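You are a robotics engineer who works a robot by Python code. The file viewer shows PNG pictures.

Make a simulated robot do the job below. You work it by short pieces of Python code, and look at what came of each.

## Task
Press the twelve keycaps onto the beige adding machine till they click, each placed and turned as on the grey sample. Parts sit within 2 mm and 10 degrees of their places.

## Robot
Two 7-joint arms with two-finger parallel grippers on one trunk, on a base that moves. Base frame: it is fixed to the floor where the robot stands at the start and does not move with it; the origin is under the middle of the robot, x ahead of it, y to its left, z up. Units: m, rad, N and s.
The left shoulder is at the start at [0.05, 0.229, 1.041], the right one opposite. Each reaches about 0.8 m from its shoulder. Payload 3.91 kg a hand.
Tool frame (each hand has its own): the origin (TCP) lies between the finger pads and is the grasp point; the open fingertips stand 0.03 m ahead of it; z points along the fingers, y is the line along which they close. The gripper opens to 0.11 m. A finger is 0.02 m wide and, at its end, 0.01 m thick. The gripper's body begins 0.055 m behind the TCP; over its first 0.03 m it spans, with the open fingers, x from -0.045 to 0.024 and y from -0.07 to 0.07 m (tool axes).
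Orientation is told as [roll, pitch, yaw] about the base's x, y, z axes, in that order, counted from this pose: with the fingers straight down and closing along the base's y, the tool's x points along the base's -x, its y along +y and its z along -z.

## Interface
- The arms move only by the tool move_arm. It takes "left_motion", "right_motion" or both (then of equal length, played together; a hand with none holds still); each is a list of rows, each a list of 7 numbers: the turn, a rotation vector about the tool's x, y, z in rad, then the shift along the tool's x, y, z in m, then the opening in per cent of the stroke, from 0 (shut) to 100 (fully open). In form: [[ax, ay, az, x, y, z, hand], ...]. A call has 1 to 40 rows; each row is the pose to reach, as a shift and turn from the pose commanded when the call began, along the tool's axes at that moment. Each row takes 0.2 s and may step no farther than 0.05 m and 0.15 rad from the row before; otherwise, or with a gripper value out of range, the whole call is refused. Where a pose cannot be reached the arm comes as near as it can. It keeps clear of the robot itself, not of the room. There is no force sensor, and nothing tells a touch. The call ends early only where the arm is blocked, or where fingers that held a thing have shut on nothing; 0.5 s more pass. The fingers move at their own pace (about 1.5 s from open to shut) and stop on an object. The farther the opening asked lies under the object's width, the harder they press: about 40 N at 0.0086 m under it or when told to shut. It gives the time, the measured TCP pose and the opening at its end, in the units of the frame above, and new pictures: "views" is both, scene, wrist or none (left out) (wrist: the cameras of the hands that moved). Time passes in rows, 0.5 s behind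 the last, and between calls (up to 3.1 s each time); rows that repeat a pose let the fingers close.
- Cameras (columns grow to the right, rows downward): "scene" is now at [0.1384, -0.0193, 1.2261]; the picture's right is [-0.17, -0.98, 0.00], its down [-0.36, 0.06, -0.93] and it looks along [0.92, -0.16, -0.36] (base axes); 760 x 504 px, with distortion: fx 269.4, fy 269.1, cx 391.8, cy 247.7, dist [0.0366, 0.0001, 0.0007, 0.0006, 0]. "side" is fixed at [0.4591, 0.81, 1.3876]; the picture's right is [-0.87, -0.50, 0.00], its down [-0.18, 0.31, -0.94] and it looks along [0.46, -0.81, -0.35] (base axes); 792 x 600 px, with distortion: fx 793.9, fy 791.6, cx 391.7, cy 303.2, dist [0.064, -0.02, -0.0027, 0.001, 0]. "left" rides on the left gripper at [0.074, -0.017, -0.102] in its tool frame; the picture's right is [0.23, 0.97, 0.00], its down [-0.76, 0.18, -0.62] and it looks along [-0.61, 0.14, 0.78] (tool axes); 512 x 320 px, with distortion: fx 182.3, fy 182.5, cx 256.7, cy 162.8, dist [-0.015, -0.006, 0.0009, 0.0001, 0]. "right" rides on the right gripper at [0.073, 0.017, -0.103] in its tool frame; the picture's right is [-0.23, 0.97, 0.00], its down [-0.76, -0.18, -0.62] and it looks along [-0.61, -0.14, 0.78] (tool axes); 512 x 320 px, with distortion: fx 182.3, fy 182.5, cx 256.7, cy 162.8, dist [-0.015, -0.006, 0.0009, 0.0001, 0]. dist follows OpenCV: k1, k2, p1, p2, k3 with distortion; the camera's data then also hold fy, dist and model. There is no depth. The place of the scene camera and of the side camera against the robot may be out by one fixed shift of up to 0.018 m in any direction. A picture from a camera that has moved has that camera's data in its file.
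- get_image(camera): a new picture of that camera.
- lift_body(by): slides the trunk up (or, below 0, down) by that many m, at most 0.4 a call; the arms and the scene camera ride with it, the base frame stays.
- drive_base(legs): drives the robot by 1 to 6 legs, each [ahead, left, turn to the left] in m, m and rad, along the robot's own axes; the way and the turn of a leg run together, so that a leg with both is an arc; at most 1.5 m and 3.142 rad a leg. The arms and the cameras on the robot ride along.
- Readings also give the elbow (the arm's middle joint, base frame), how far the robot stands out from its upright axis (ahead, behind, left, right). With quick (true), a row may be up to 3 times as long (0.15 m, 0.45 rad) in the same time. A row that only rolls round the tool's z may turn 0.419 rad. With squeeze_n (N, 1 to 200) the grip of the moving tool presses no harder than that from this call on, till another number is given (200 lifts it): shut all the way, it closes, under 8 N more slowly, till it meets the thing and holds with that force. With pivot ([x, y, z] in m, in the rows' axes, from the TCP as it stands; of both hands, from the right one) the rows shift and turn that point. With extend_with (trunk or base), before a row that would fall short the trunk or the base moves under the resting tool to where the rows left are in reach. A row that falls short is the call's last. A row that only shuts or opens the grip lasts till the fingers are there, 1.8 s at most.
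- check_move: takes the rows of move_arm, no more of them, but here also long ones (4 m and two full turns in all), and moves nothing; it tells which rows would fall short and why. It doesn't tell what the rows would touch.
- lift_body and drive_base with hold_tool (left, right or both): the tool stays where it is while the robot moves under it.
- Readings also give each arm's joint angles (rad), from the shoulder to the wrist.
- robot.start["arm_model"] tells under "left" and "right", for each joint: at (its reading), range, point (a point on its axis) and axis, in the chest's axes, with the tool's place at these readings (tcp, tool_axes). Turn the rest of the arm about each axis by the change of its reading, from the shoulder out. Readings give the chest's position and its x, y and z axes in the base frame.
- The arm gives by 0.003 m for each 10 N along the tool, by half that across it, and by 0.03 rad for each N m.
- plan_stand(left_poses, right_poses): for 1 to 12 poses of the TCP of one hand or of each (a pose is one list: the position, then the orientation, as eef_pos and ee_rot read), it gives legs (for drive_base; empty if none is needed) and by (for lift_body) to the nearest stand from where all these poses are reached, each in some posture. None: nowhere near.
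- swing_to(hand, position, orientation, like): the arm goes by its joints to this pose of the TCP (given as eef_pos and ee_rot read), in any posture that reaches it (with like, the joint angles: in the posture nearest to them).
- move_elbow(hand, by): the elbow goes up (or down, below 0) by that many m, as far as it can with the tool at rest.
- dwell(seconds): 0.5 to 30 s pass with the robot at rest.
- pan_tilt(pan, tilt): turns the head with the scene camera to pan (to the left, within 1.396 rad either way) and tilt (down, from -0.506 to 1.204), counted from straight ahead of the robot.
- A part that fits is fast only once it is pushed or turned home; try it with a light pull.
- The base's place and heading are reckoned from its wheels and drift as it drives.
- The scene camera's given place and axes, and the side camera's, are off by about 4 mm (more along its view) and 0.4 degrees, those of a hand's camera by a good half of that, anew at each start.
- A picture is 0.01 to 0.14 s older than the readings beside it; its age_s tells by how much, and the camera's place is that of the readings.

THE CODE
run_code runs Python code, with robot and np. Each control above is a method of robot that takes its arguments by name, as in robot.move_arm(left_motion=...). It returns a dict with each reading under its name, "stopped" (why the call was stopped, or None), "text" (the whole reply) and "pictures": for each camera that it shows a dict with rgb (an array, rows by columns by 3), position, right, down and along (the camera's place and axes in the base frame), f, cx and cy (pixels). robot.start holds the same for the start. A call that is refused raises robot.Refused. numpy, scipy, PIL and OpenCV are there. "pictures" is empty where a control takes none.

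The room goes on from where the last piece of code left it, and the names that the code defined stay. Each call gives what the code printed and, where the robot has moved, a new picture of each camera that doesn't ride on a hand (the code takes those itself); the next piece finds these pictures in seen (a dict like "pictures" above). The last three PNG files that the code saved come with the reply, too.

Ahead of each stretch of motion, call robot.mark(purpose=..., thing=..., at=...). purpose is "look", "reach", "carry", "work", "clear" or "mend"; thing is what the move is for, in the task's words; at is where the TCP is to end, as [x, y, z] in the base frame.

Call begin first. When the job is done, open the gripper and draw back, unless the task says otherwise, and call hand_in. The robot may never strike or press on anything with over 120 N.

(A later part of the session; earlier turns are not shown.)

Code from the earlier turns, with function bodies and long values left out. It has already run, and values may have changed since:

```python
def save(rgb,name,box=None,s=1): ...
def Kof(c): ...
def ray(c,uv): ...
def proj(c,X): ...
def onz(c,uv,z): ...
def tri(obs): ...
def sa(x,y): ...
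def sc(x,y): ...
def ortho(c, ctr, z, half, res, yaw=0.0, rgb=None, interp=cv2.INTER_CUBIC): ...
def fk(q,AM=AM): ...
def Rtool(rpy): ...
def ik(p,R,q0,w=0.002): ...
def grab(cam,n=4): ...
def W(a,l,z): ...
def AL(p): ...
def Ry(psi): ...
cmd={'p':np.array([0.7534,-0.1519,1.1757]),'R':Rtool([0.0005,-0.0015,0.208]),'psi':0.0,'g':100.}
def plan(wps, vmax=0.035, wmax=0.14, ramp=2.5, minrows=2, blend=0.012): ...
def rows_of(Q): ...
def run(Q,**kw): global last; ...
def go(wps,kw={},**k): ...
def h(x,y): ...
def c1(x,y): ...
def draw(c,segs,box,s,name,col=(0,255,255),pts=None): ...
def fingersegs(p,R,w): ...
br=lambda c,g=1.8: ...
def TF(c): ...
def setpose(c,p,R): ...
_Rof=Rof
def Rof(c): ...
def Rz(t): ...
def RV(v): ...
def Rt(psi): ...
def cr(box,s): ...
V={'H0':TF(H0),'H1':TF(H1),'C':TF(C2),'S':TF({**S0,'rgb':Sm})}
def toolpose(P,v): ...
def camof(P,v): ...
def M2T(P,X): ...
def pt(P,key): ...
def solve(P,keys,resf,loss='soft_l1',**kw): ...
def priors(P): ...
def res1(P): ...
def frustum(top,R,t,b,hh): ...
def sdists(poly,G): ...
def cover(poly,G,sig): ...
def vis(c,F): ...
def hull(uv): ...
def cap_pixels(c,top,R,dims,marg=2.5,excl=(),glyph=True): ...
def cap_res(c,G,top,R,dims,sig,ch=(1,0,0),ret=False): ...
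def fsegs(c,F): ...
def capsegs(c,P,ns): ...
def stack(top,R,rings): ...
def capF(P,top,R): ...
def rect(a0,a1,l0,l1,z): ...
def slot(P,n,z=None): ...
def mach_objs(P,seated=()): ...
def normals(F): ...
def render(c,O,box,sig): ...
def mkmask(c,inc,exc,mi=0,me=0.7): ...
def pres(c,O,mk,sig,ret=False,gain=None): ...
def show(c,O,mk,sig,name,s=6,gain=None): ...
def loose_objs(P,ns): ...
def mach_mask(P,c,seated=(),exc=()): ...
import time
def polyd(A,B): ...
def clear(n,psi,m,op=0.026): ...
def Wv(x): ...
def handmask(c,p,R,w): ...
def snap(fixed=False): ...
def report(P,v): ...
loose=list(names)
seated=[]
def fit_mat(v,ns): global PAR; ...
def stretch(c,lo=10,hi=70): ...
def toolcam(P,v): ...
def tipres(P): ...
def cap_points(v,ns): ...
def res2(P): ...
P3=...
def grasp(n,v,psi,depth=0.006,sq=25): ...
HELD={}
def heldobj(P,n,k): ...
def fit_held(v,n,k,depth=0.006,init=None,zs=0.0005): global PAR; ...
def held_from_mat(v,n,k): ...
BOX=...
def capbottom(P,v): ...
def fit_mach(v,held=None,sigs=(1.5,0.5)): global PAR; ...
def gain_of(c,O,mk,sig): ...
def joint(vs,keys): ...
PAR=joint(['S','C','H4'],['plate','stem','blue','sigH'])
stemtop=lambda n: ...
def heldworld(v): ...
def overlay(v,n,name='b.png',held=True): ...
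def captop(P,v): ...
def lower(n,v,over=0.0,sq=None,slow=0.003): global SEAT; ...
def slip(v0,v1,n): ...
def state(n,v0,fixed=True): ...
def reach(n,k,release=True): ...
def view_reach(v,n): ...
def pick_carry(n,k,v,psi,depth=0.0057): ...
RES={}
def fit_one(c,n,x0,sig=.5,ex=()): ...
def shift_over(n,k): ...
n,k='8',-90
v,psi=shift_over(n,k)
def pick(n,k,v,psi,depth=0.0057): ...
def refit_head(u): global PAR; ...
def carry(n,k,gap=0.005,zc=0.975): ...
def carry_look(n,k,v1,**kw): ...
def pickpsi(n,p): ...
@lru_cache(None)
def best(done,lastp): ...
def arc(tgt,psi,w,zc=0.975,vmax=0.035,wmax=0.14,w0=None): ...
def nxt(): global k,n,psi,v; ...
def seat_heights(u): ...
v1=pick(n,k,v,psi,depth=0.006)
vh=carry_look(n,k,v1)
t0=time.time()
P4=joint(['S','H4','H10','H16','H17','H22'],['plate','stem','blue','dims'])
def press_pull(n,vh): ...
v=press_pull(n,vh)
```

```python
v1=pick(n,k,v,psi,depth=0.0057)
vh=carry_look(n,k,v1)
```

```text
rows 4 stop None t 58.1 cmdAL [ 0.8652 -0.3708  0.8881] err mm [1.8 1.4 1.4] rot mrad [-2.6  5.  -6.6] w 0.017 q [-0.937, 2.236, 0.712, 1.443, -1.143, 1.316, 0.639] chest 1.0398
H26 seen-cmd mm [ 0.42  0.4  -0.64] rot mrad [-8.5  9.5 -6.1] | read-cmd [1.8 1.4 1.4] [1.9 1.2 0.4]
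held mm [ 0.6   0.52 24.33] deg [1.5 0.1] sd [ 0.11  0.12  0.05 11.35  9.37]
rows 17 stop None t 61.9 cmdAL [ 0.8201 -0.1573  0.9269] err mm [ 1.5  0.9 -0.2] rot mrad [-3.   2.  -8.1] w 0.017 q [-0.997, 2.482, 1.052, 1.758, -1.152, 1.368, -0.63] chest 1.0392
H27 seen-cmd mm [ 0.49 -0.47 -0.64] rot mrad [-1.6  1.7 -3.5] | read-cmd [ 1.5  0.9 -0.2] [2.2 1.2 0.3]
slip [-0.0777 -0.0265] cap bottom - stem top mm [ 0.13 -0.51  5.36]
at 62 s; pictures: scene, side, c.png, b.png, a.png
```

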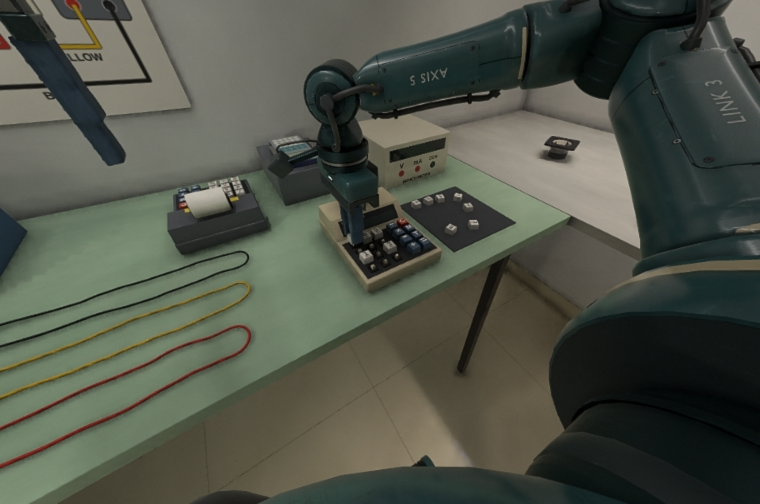

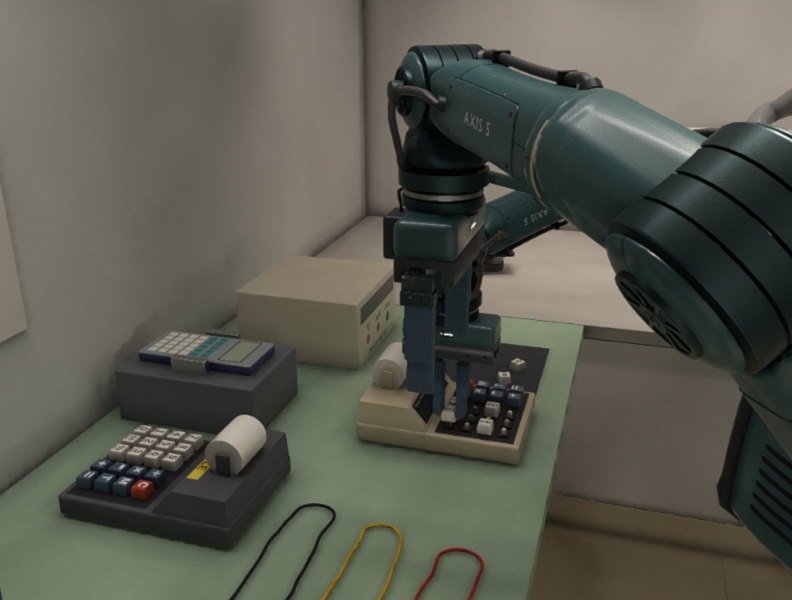

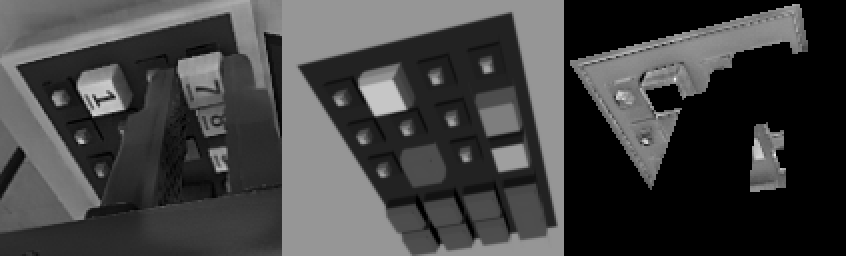

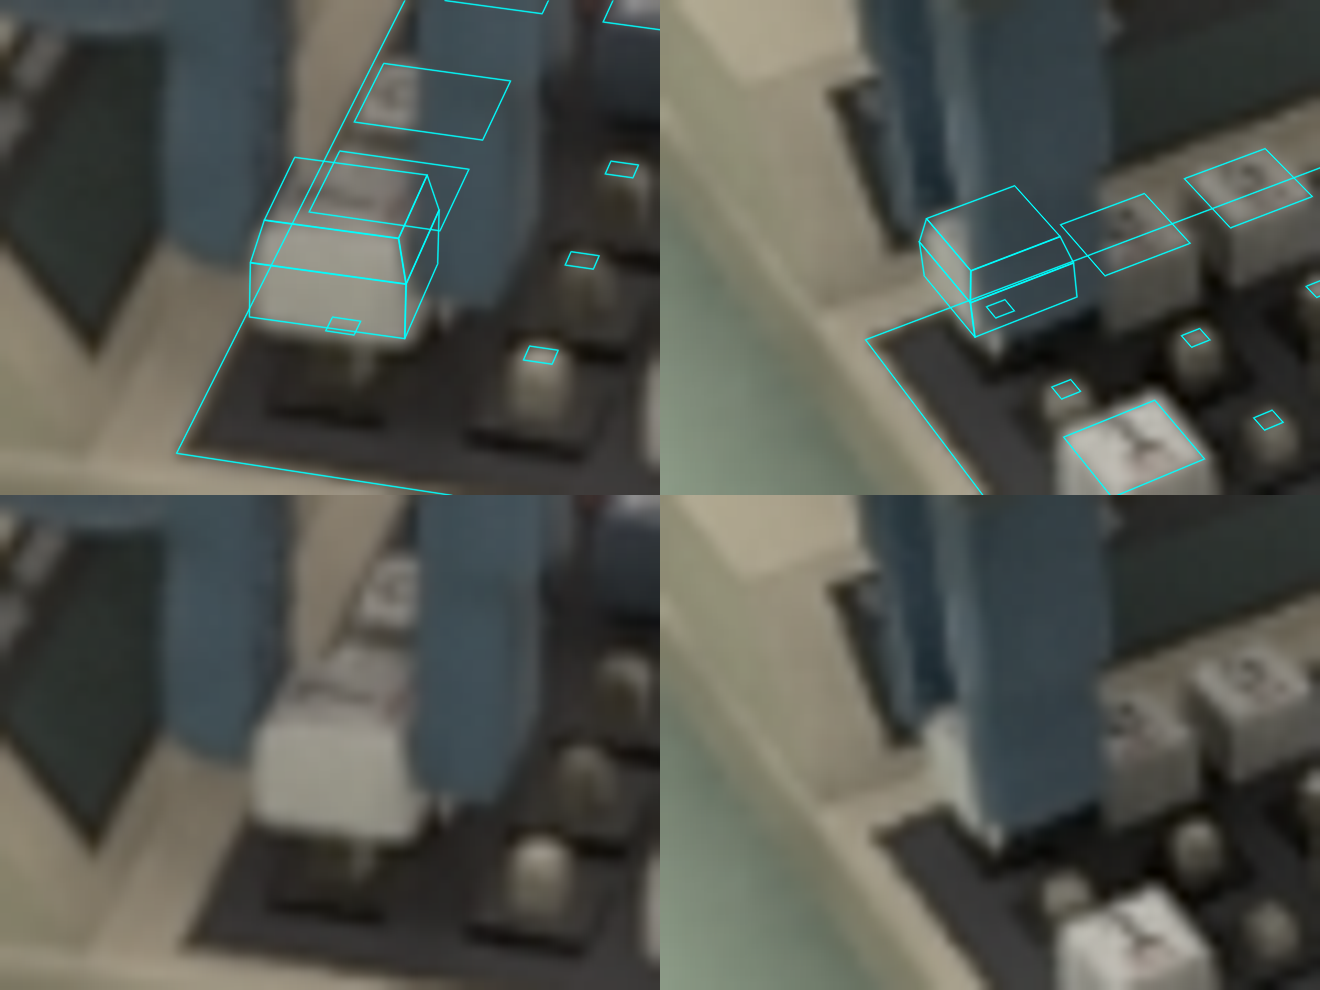

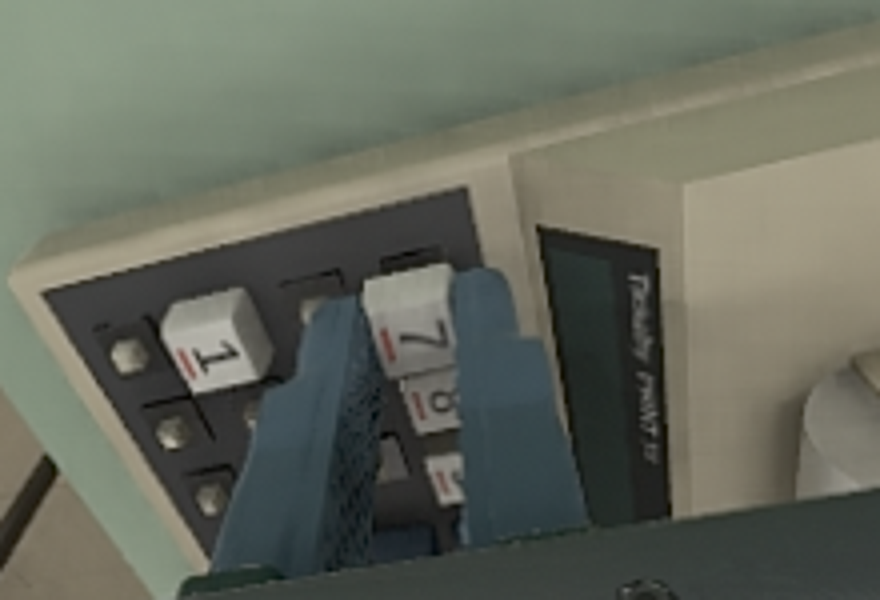

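```python
def fit_held(v,n,k,depth=0.006,init=None,zs=0.0005):
    global PAR
    c=toolcam(PAR,v);x0=np.array([0,-0.00003,.03-depth,-0.005,0.]) if init is None else init.copy();PAR['held']=x0.copy();w=V[v]['w']
    for sig in(1.2,.5,.5):
        O,gl=heldobj(PAR,n,k)
        fm=proj(c,np.array([[x,y,z] for x in(-.0094,.0094) for y in(w/2+.0005,w/2+.0115) for z in(.03,.0)]))
        mk=mkmask(c,[proj(c,O[0][2].reshape(-1,3))],[proj(c,gl),fm],2.5 if sig<1 else 4,.7)
        PAR,sd,r_=solve(PAR,['held'],lambda P:np.r_[pres(c,heldobj(P,n,k)[0],mk,sig)/2,(P['held']-x0)/[.003,.00003,zs,.003,.005]])
    print('held mm',np.round(PAR['held'][:3]*1e3,2),'deg',np.round(np.degrees(PAR['held'][3:]),1),'rms',np.std(r_.fun).round(2));return heldobj(PAR,n,k)[0],mk
fit_held(v1,n,np.radians(k),depth=0.03-HELD[n][2],zs=5e-5);HELD[n]=PAR['held'].copy()
print((capbottom(PAR,vh)-stemtop(n))*1e3)
v=press_pull(n,vh)
nxt();print(seat_heights('S'+v[1:]))
```

```text
held mm [ 0.48 -0.01 24.35] deg [-0.3  0.1] rms 0.43
[-0.4014 -0.63    5.3443]
rows 7 stop None t 63.5 cmdAL [ 0.8205 -0.1567  0.9101] err mm [2.3 0.5 7.6] rot mrad [-4.  -5.  -7.1] w 0.0167 q [-1.011, 2.487, 1.038, 1.765, -1.169, 1.342, -0.623] chest 1.0403
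H28 seen-cmd mm [ 0.34 -0.39  6.29] rot mrad [-1.7 -4.1 -4.9] | read-cmd [2.3 0.5 7.6] [2.1 0.9 5.1]
  slip [-0.07  0.02] cap top - seat mm [0.02 0.08 1.  ]  cmd below seat 6.0
rows 3 stop None t 64.3 cmdAL [ 0.8205 -0.1567  0.9186] err mm [ 2.4  0.5 -0.9] rot mrad [-3.   2.  -9.1] w 0.0167 q [-1.005, 2.487, 1.037, 1.765, -1.162, 1.344, -0.625] chest 1.0403
H29 seen-cmd mm [ 0.5  -0.47 -2.26] rot mrad [-0.6  0.5 -4.9] | read-cmd [ 2.4  0.5 -0.9] [ 1.3  2.2 -1.4]
  slip [-0.05  0.02] cap top - seat mm [0.06 0.03 0.93]  cmd below seat -2.5
RESULT 7 (1.0, 0.93)
rows 1 stop None t 65.1 cmdAL [ 0.8205 -0.1567  0.9186] err mm [ 2.  -0.3  0.7] rot mrad [-3.   0.  -9.1] w 0.0204 q [-1.004, 2.487, 1.037, 1.763, -1.161, 1.346, -0.627] chest 1.0405
rows 13 stop None t 68.2 cmdAL [ 0.8282 -0.4409  0.9031] err mm [-0.6  0.9  2.3] rot mrad [-4.5  8.8 -2.8] w 0.0257 q [-0.913, 2.002, 0.829, 1.461, -1.3, 1.484, -1.051] chest 1.0403
H30 seen-cmd mm [-0.03  0.61 -0.22] rot mrad [-3.   7.6 -4.2] | read-cmd [-0.6  0.9  2.3] [ 1.9  0.7 -0.7]
2 off [-0.1465  0.022   0.4789] 1.2380505847248373
{'3': [-0.04, 0.35], '9': [0.12, 0.28], '8': [0.01, -0.04], '1': [0.14, 0.19], '7': [0.07, -0.04]}
at 68 s; pictures: scene, side, a.png
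```

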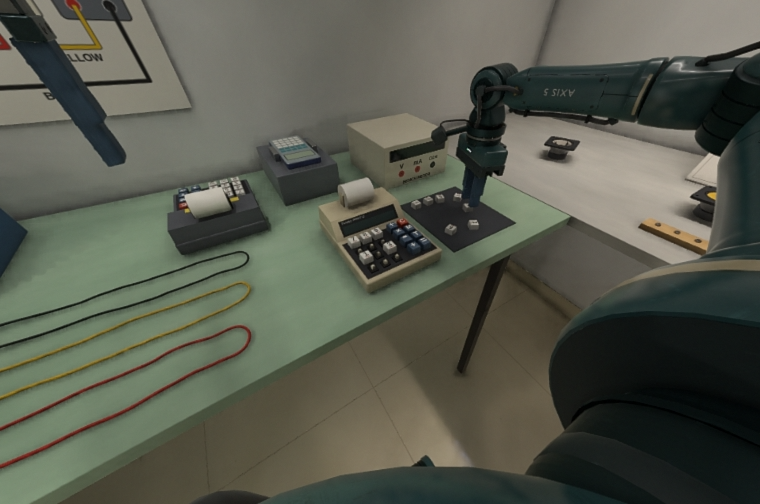

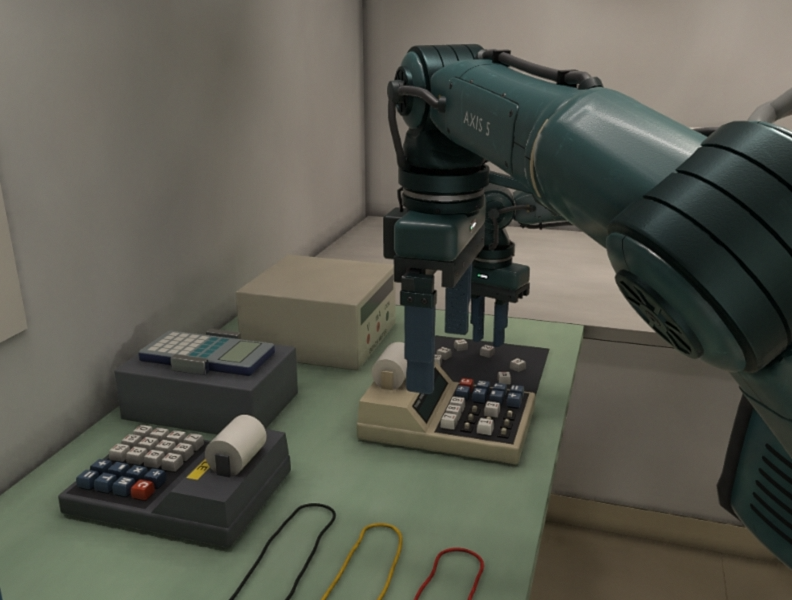

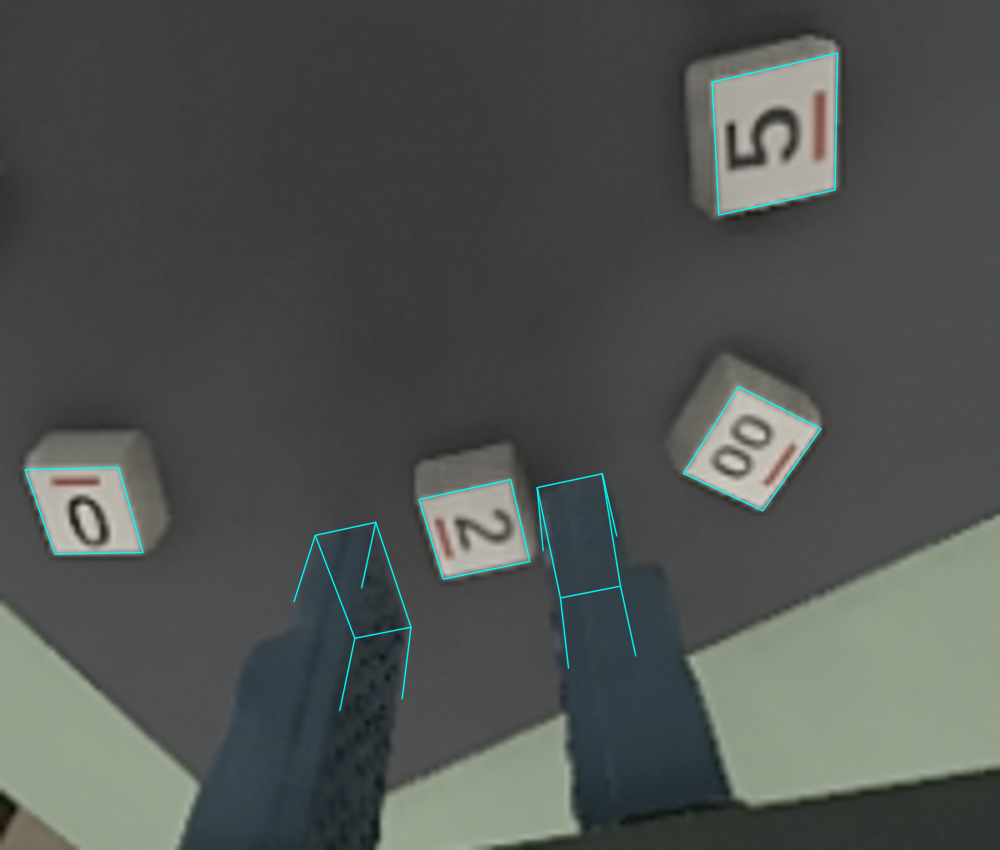

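```python
v1=pick(n,k,v,psi,depth=0.0059)
vh=carry_look(n,k,v1,gap=0.006)
```

```text
rows 4 stop None t 69.8 cmdAL [ 0.8288 -0.441   0.8874] err mm [-0.2  1.2  1. ] rot mrad [-4.5  5.6 -4.8] w 0.0173 q [-0.876, 2.026, 0.717, 1.468, -1.262, 1.407, -1.059] chest 1.0404
H31 seen-cmd mm [-0.52  0.73 -0.16] rot mrad [-2.5  6.7 -4.5] | read-cmd [-0.2  1.2  1. ] [-0.4  0.4  1.2]
held mm [ 0.01  0.01 24.16] deg [-0.4  0.1] rms 0.75
rows 13 stop None t 72.8 cmdAL [ 0.775  -0.1804  0.9277] err mm [ 1.7  2.4 -0.1] rot mrad [ 1.9  5.  -5.9] w 0.0173 q [-0.826, 2.391, 0.897, 1.955, -1.11, 1.293, -0.623] chest 1.0402
H32 seen-cmd mm [ 0.54 -0.15 -0.55] rot mrad [-2.3  0.9 -2.7] | read-cmd [ 1.7  2.4 -0.1] [ 1.9 -0.5 -0.6]
slip [ 0.0939 -0.0201] cap bottom - stem top mm [ 0.21 -0.21  6.45]
at 73 s; pictures: scene, side, c.png, b.png, a.png
```

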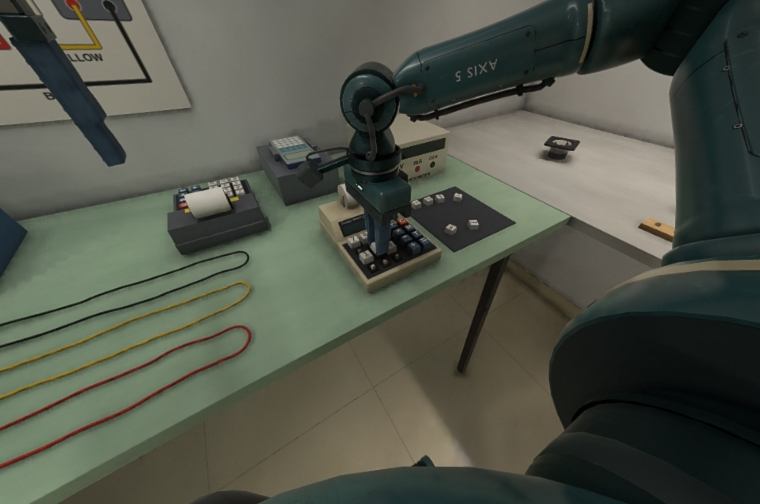

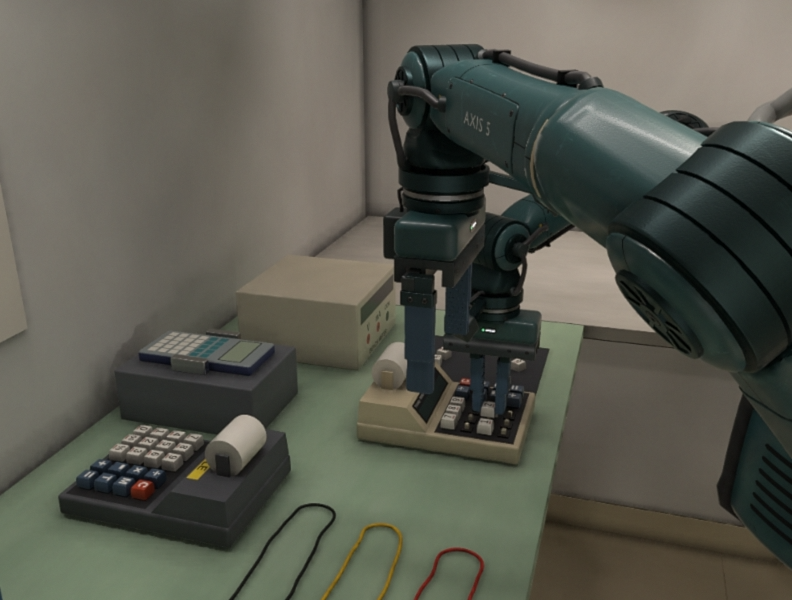

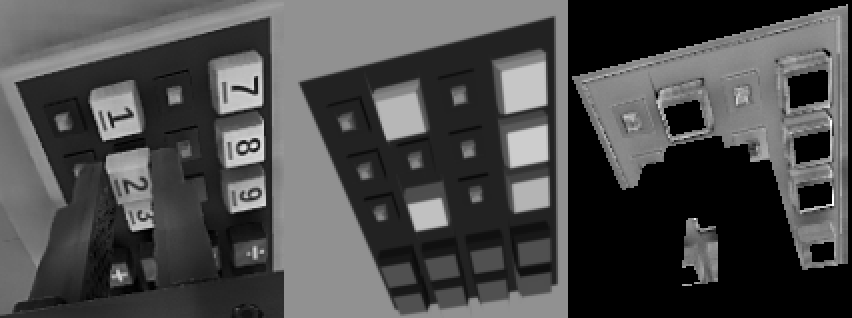

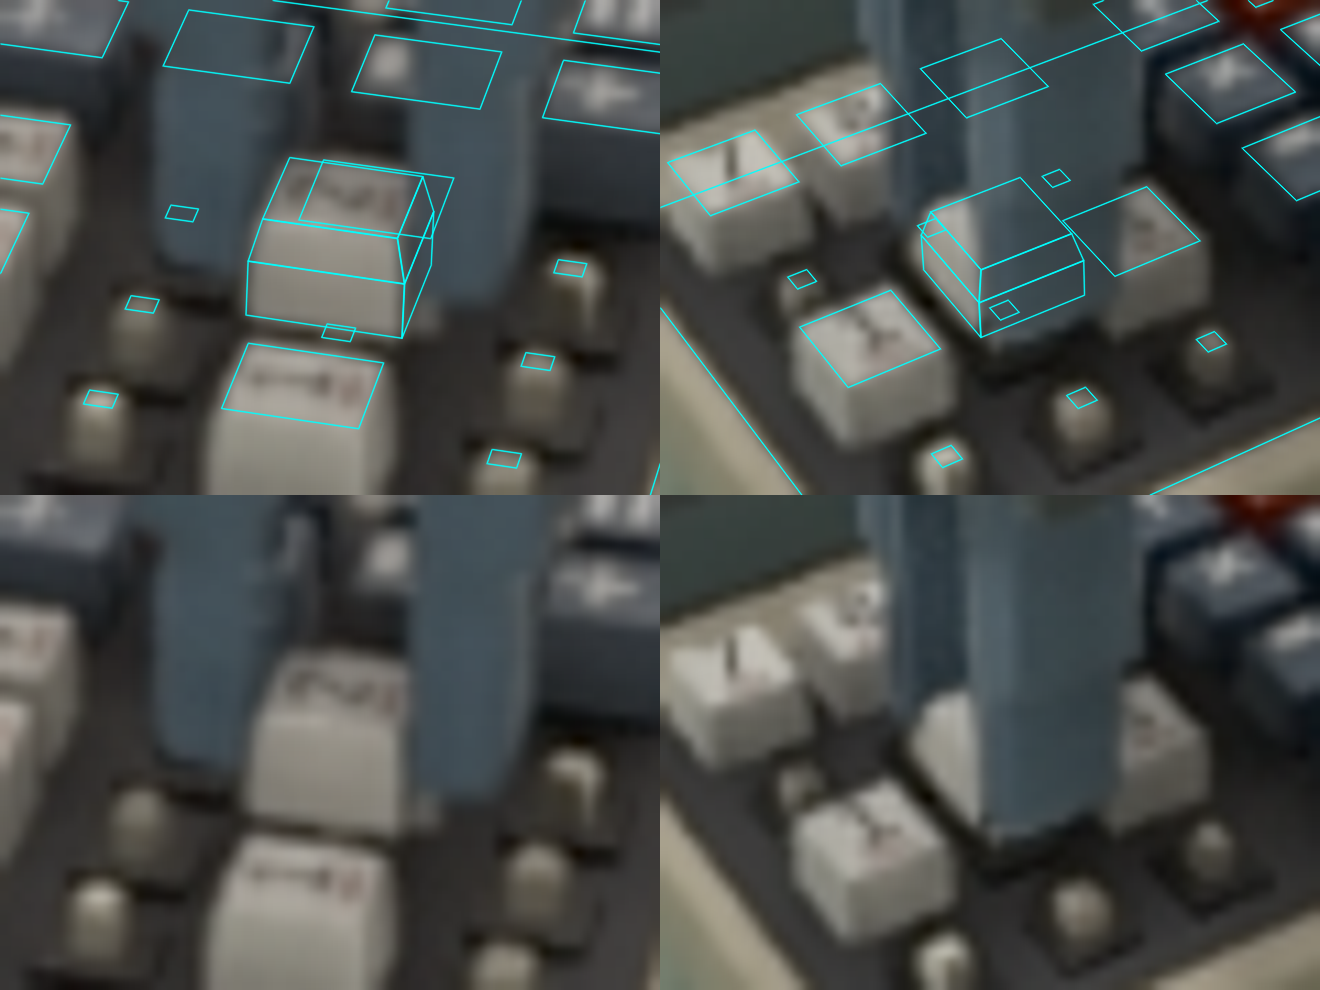

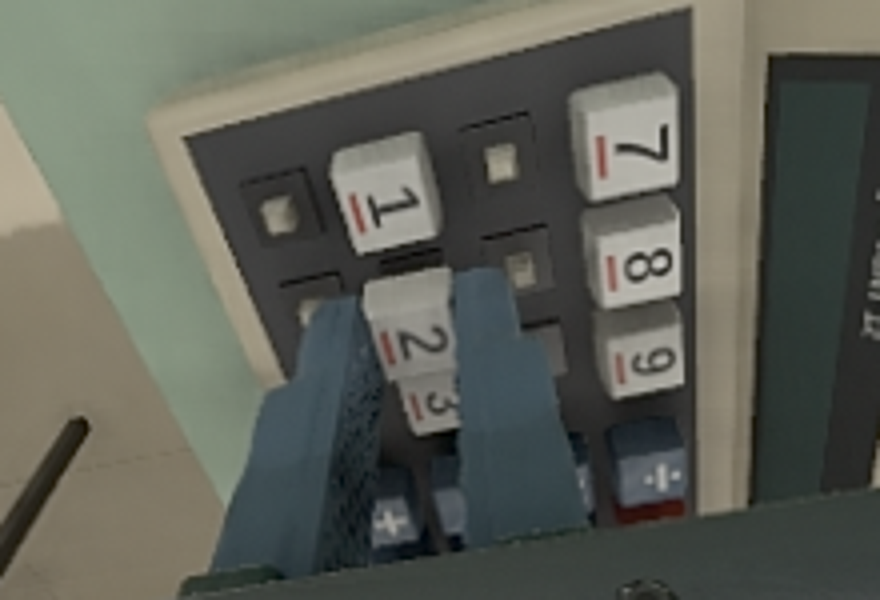

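```python
v=press_pull(n,vh)
nxt();print(seat_heights('S'+v[1:]))
```

```text
rows 7 stop None t 74.4 cmdAL [ 0.7748 -0.1802  0.9098] err mm [1.8 0.7 6.1] rot mrad [-2.   1.  -5.9] w 0.0165 q [-0.855, 2.388, 0.897, 1.965, -1.141, 1.274, -0.607] chest 1.0406
H33 seen-cmd mm [ 0.43 -0.3   5.53] rot mrad [-3.6 -1.6 -2.5] | read-cmd [1.8 0.7 6.1] [1.4 1.5 6.1]
  slip [-0.08 -0.  ] cap top - seat mm [-0.04 -0.18  0.15]  cmd below seat 6.0
rows 3 stop None t 75.2 cmdAL [ 0.7748 -0.1802  0.9175] err mm [ 1.9  0.7 -1.6] rot mrad [-3.   3.  -5.9] w 0.0165 q [-0.85, 2.389, 0.895, 1.965, -1.138, 1.276, -0.607] chest 1.0395
H34 seen-cmd mm [ 0.49 -0.25 -2.15] rot mrad [-4.8  0.2 -2.3] | read-cmd [ 1.9  0.7 -1.6] [ 1.4  1.5 -1.5]
  slip [-0.07 -0.01] cap top - seat mm [-0.03 -0.15  0.12]  cmd below seat -1.65
RESULT 2 (0.15, 0.12)
rows 1 stop None t 75.8 cmdAL [ 0.7748 -0.1802  0.9175] err mm [ 3.  -0.3  0.5] rot mrad [-2.   1.  -5.9] w 0.0207 q [-0.846, 2.389, 0.897, 1.963, -1.134, 1.279, -0.611] chest 1.0398
rows 10 stop None t 78.3 cmdAL [ 0.7858 -0.3544  0.9031] err mm [0.3 1.7 0.5] rot mrad [-2.4  4.5 -5.3] w 0.0258 q [-0.796, 1.979, 0.785, 1.822, -1.309, 1.456, -1.335] chest 1.0393
H35 seen-cmd mm [ 0.14  0.59 -0.97] rot mrad [-3.9 -0.3 -6.2] | read-cmd [0.3 1.7 0.5] [0.2 0.8 0.2]
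6 off [ 0.0381 -0.0696  0.6483] 1.0354803730386326
{'3': [-0.04, 0.33], '9': [0.14, 0.27], '8': [0.02, -0.04], '1': [0.17, -0.08], '7': [0.08, -0.05], '2': [0.13, -0.03]}
at 78 s; pictures: scene, side, a.png
```

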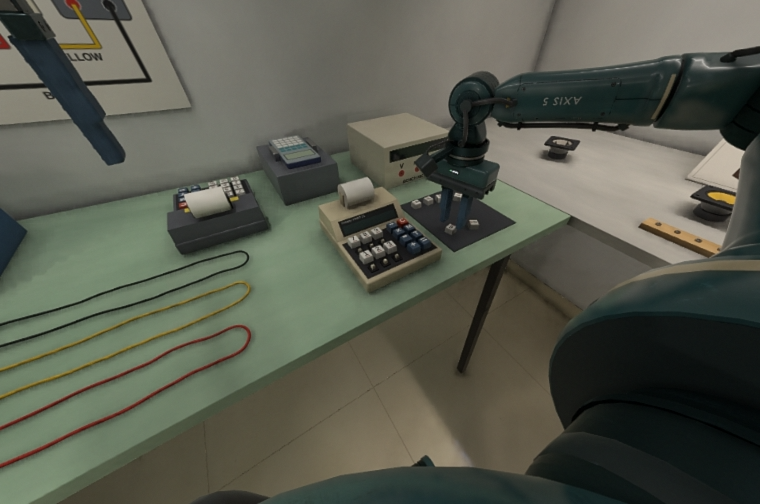

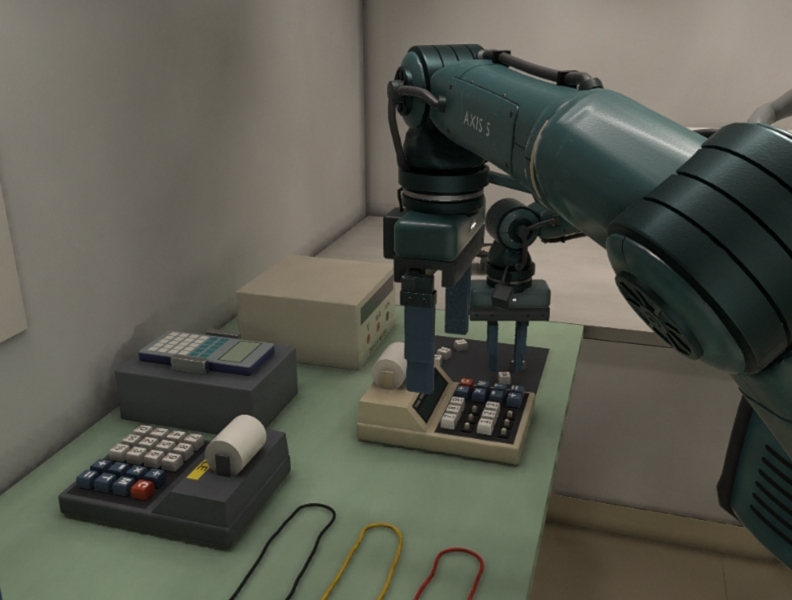

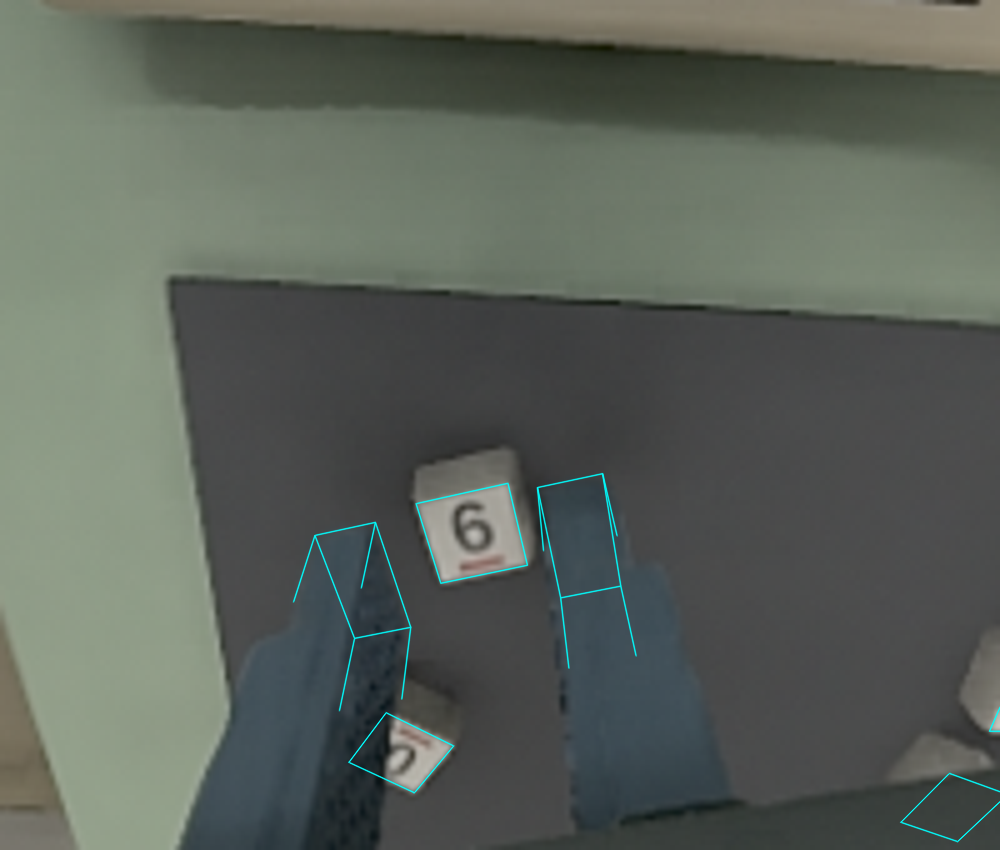

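```python
def fit_mat(v,ns):
    global PAR
    for sig,mi in[(1.5,4),(0.5,2.5)]:
        c=camof(PAR,v);O,gl=loose_objs(PAR,ns)
        mk=mkmask(c,[proj(c,o[2].reshape(-1,3)) for o in O],([proj(c,g) for g in gl] if sig<1 else [])+handmask(c,*toolpose(PAR,v),V[v]['w']),mi)
        PAR,sd,r_=solve(PAR,['t'+v],lambda P:np.r_[pres(camof(P,v),O,mk,sig)/3,P['t'+v]/np.r_[[.003]*3,[.002]*3],np.repeat((toolpose(P,v)[0][2]-V[v]['cmd'][2]+0.0002)/0.0004,16)],max_nfev=20)
    report(PAR,v);return O,mk
fit_mat(v,loose)
v1=pick(n,k,v,psi,depth=0.0057)
vh=carry_look(n,k,v1,gap=0.006)
```

```text
H35 seen-cmd mm [ 0.28  0.78 -0.45] rot mrad [-2.6  3.7 -8. ] | read-cmd [0.3 1.7 0.5] [0.2 0.8 0.2]
rows 4 stop None t 79.9 cmdAL [ 0.786  -0.3547  0.8878] err mm [ 1.1  1.7 -0. ] rot mrad [-2.4  4.5 -5.3] w 0.0175 q [-0.82, 1.979, 0.766, 1.827, -1.326, 1.417, -1.333] chest 1.0393
H36 seen-cmd mm [ 0.    0.55 -0.26] rot mrad [-1.7  1.9 -6.2] | read-cmd [ 1.1  1.7 -0. ] [-0.5  3.   1.5]
held mm [-0.69 -0.05 24.39] deg [-0.3 -0.1] rms 0.52
rows 17 stop None t 83.8 cmdAL [ 0.799  -0.2031  0.928 ] err mm [0.5 0.9 0.9] rot mrad [-3.   2.  -2.8] w 0.0175 q [-0.749, 2.442, 0.744, 1.861, -1.033, 1.234, 0.796] chest 1.0396
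H37 seen-cmd mm [ 0.62 -0.66 -0.29] rot mrad [-0.8  7.3 -1.1] | read-cmd [0.5 0.9 0.9] [0.5 1.9 0.1]
slip [ 0.0042 -0.0065] cap bottom - stem top mm [ 0.05 -0.69  6.72]
at 84 s; pictures: scene, side, c.png, b.png, a.png
```

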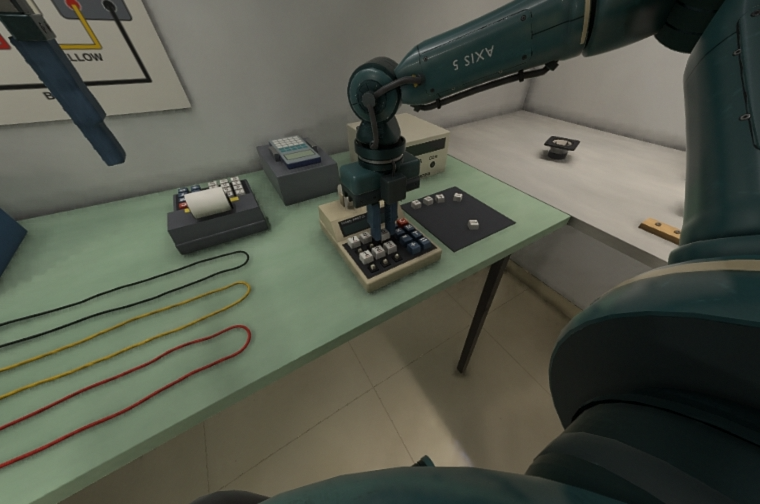

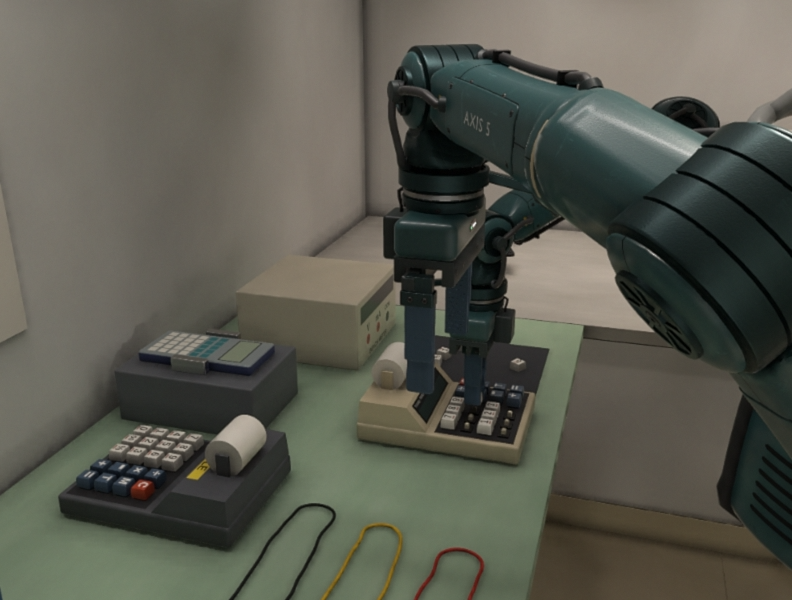

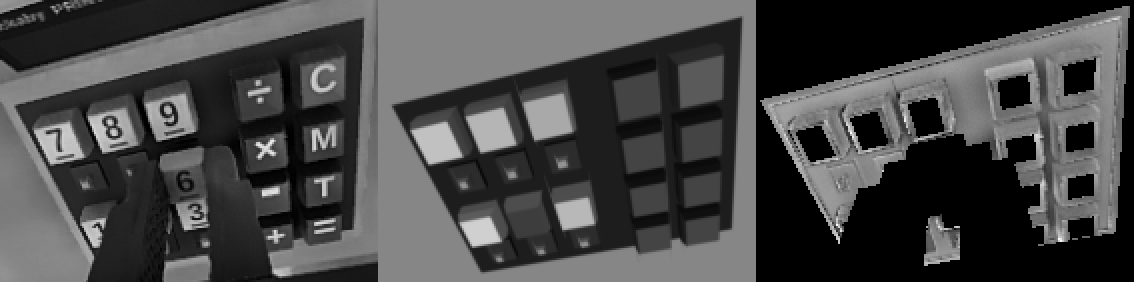

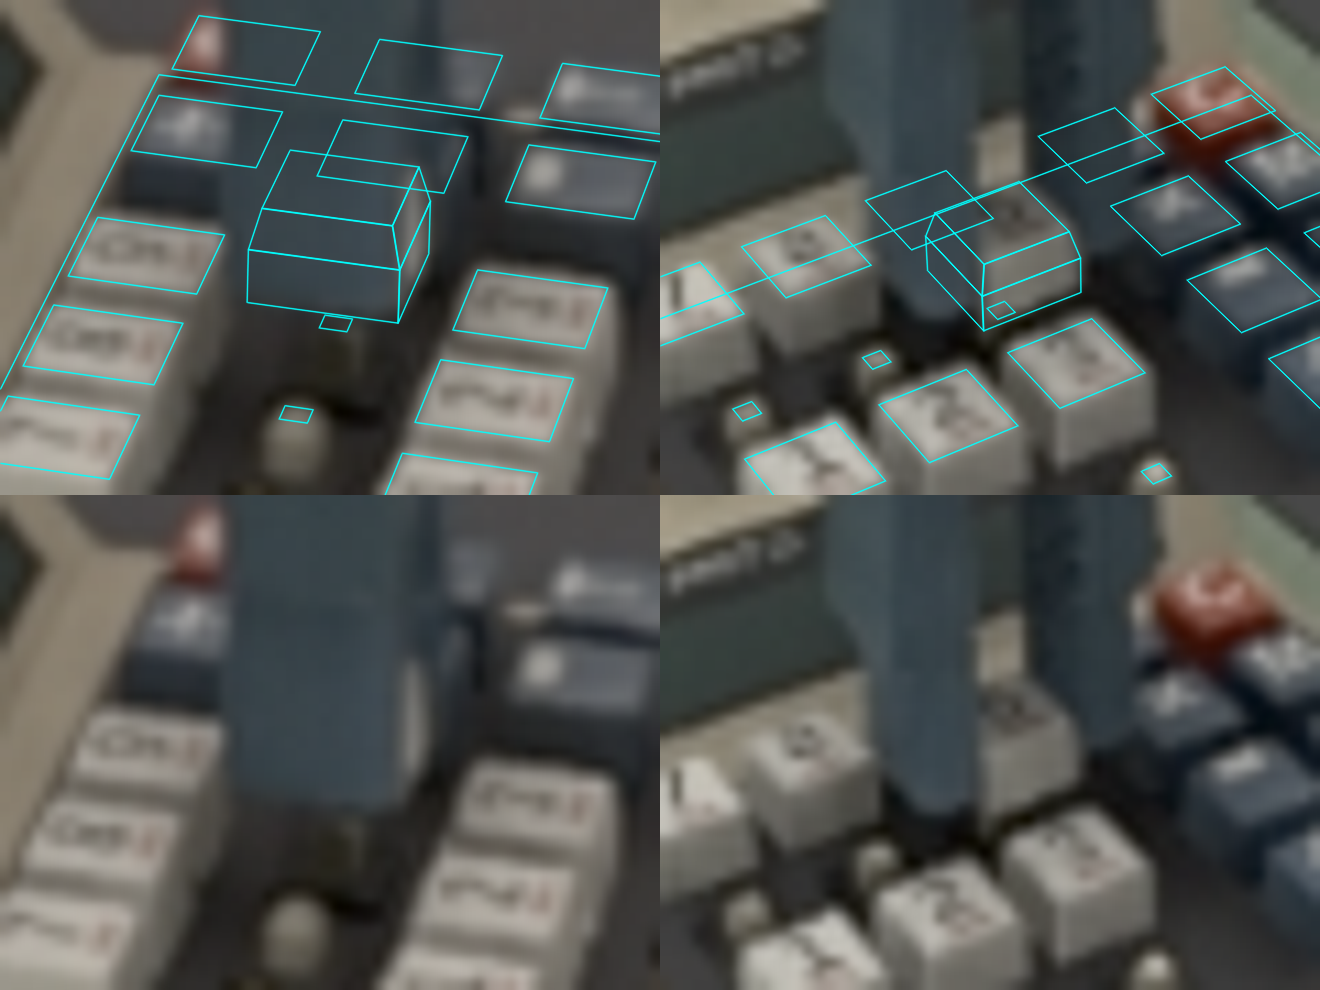

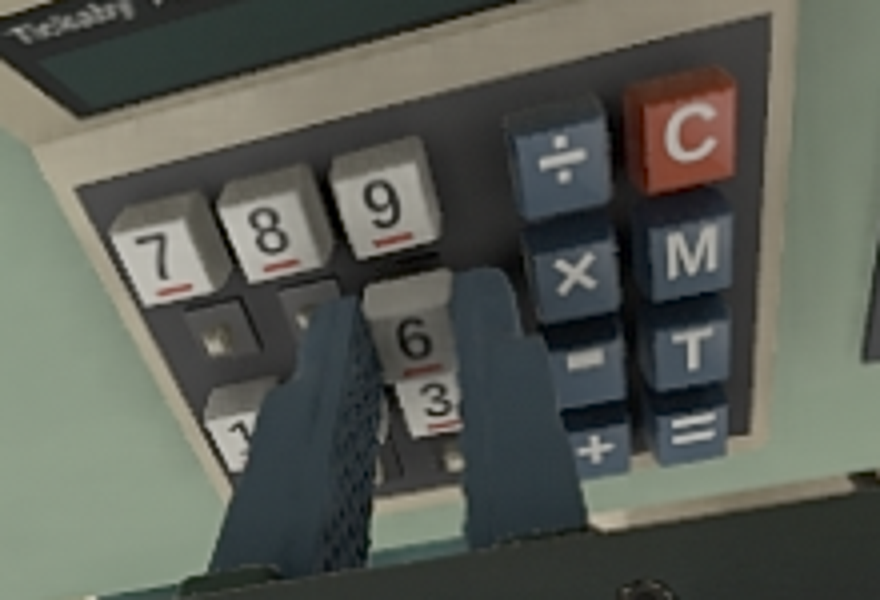

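```python
v=press_pull(n,vh)
cC=setpose(V['Cold'],V['Cold']['position']+P3['C'][:3],RV(P3['C'][3:])@_Rof(V['Cold']))
m1=tri([(camof(PAR,'S'),(360,306)),(cC,(353,158))]);m2=tri([(camof(PAR,'S'),(395,263)),(cC,(421,138))]);print(m1,m2)
assert min(m1[0][0],m2[0][0])>0.985 or max(m1[0][2],m2[0][2])<0.937
nxt();print(seat_heights('S'+v[1:]))
```

```text
rows 7 stop None t 85.3 cmdAL [ 0.799  -0.2024  0.9098] err mm [0.9 0.8 6.9] rot mrad [-7.  -1.1 -1.8] w 0.0167 q [-0.771, 2.45, 0.728, 1.873, -1.052, 1.199, 0.81] chest 1.0405
H38 seen-cmd mm [ 0.05 -0.38  5.08] rot mrad [-3.1  6.9 -1.9] | read-cmd [0.9 0.8 6.9] [-0.1 -0.   4.7]
  slip [-0.    0.03] cap top - seat mm [-0.47  0.23 -0.62]  cmd below seat 6.0
rows 3 stop None t 86.1 cmdAL [ 0.799  -0.2024  0.9167] err mm [ 1.   0.7 -0.1] rot mrad [-4.1  3.9 -1.7] w 0.0167 q [-0.766, 2.445, 0.728, 1.874, -1.049, 1.199, 0.805] chest 1.0399
H39 seen-cmd mm [ 0.16 -0.47 -1.87] rot mrad [-1.2  9.9  0.3] | read-cmd [ 1.   0.7 -0.1] [ 1.4  1.2 -1.5]
  slip [-0.18  0.07] cap top - seat mm [-0.43  0.19 -0.53]  cmd below seat -0.88
RESULT 6 (-0.62, -0.53)
(array([ 1.0058, -0.3409,  0.9505]), [0.00015921471037362052, 0.0001592147103737336]) (array([ 1.0091, -0.5251,  0.9591]), [0.0013976964634179088, 0.0013976964634180257])
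rows 1 stop None t 87.0 cmdAL [ 0.799  -0.2024  0.9167] err mm [1.6 0.8 1. ] rot mrad [-4.   1.9 -1.7] w 0.0211 q [-0.766, 2.449, 0.73, 1.871, -1.045, 1.201, 0.805] chest 1.0401
rows 15 stop None t 90.3 cmdAL [ 0.899  -0.3495  0.9031] err mm [ 1.9 -0.3  0.3] rot mrad [-0.1  5.  -7.8] w 0.0259 q [-0.913, 2.447, 0.552, 1.286, -0.908, 1.253, 1.782] chest 1.0391
H40 seen-cmd mm [ 0.34 -1.17 -0.27] rot mrad [-3.3  4.5 -7.5] | read-cmd [ 1.9 -0.3  0.3] [ 2.1 -0.3  0.5]
4 off [0.2222 0.1705 0.0071] 0.8582464739456986
{'3': [-0.01, 0.29], '9': [0.13, 0.23], '8': [0.05, -0.1], '1': [0.23, -0.13], '7': [0.09, -0.14], '2': [0.11, -0.09], '6': [0.08, 0.16]}
at 90 s; pictures: scene, side, a.png
```

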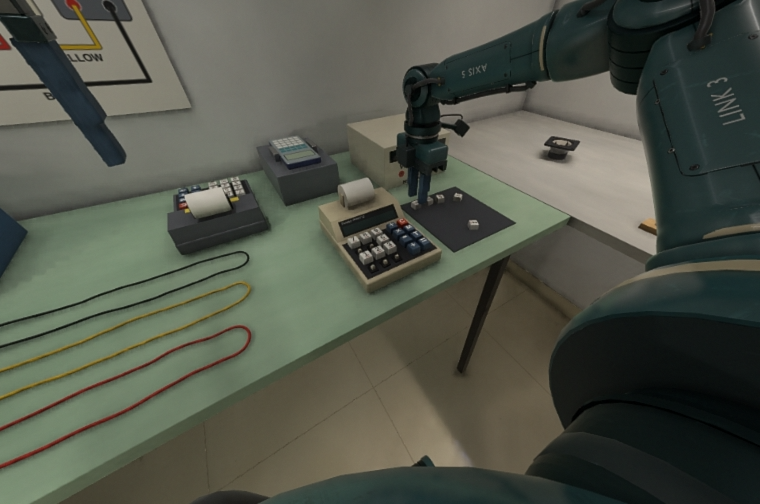

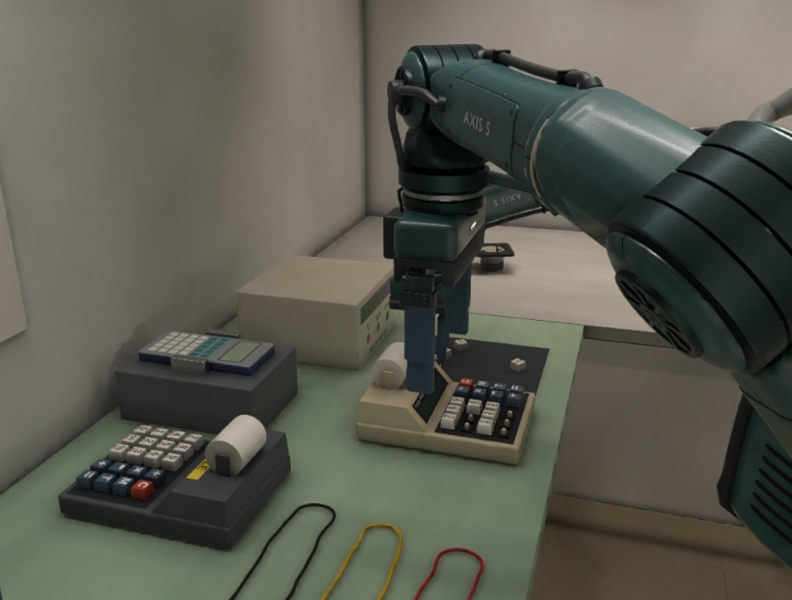

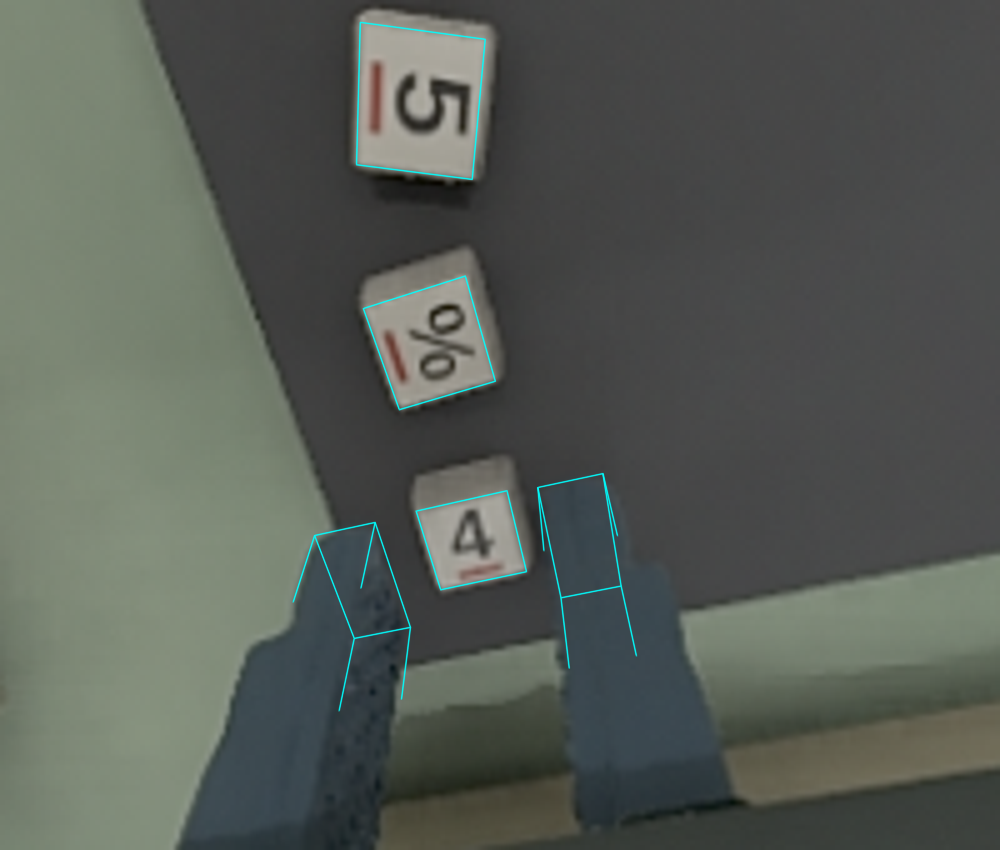

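```python
BOX[2]=(0.888,0.932,-0.243,-0.175,0.95);BOX[1]=(0.85,0.935,-0.283,-0.13,0.909)
v1=pick(n,k,v,psi,depth=0.0057)
vh=carry_look(n,k,v1,gap=0.006)
```

```text
rows 4 stop None t 92.2 cmdAL [ 0.8993 -0.3477  0.8877] err mm [ 1.5 -0.4 -0.7] rot mrad [-0.1  5.  -5.8] w 0.0176 q [-0.939, 2.45, 0.545, 1.297, -0.913, 1.216, 1.789] chest 1.0391
H41 seen-cmd mm [ 0.44 -1.12 -0.33] rot mrad [ 2.3 -0.  -7.6] | read-cmd [ 1.5 -0.4 -0.7] [ 1.6  0.3 -1.2]
held mm [-0.55 -0.07 24.26] deg [-0.2 -0.1] rms 0.6
rows 15 stop None t 95.7 cmdAL [ 0.7982 -0.1571  0.9278] err mm [ 1.5  2.4 -1.1] rot mrad [ 1.   4.  -5.4] w 0.0176 q [-0.866, 2.503, 0.911, 1.847, -1.07, 1.272, 0.934] chest 1.0393
H42 seen-cmd mm [ 1.08 -0.29 -1.21] rot mrad [-0.6 11.6 -0.9] | read-cmd [ 1.5  2.4 -1.1] [ 2.3  0.9 -2. ]
slip [-0.036  0.044] cap bottom - stem top mm [ 0.35 -0.31  5.8 ]
at 96 s; pictures: scene, side, c.png, b.png, a.png
```

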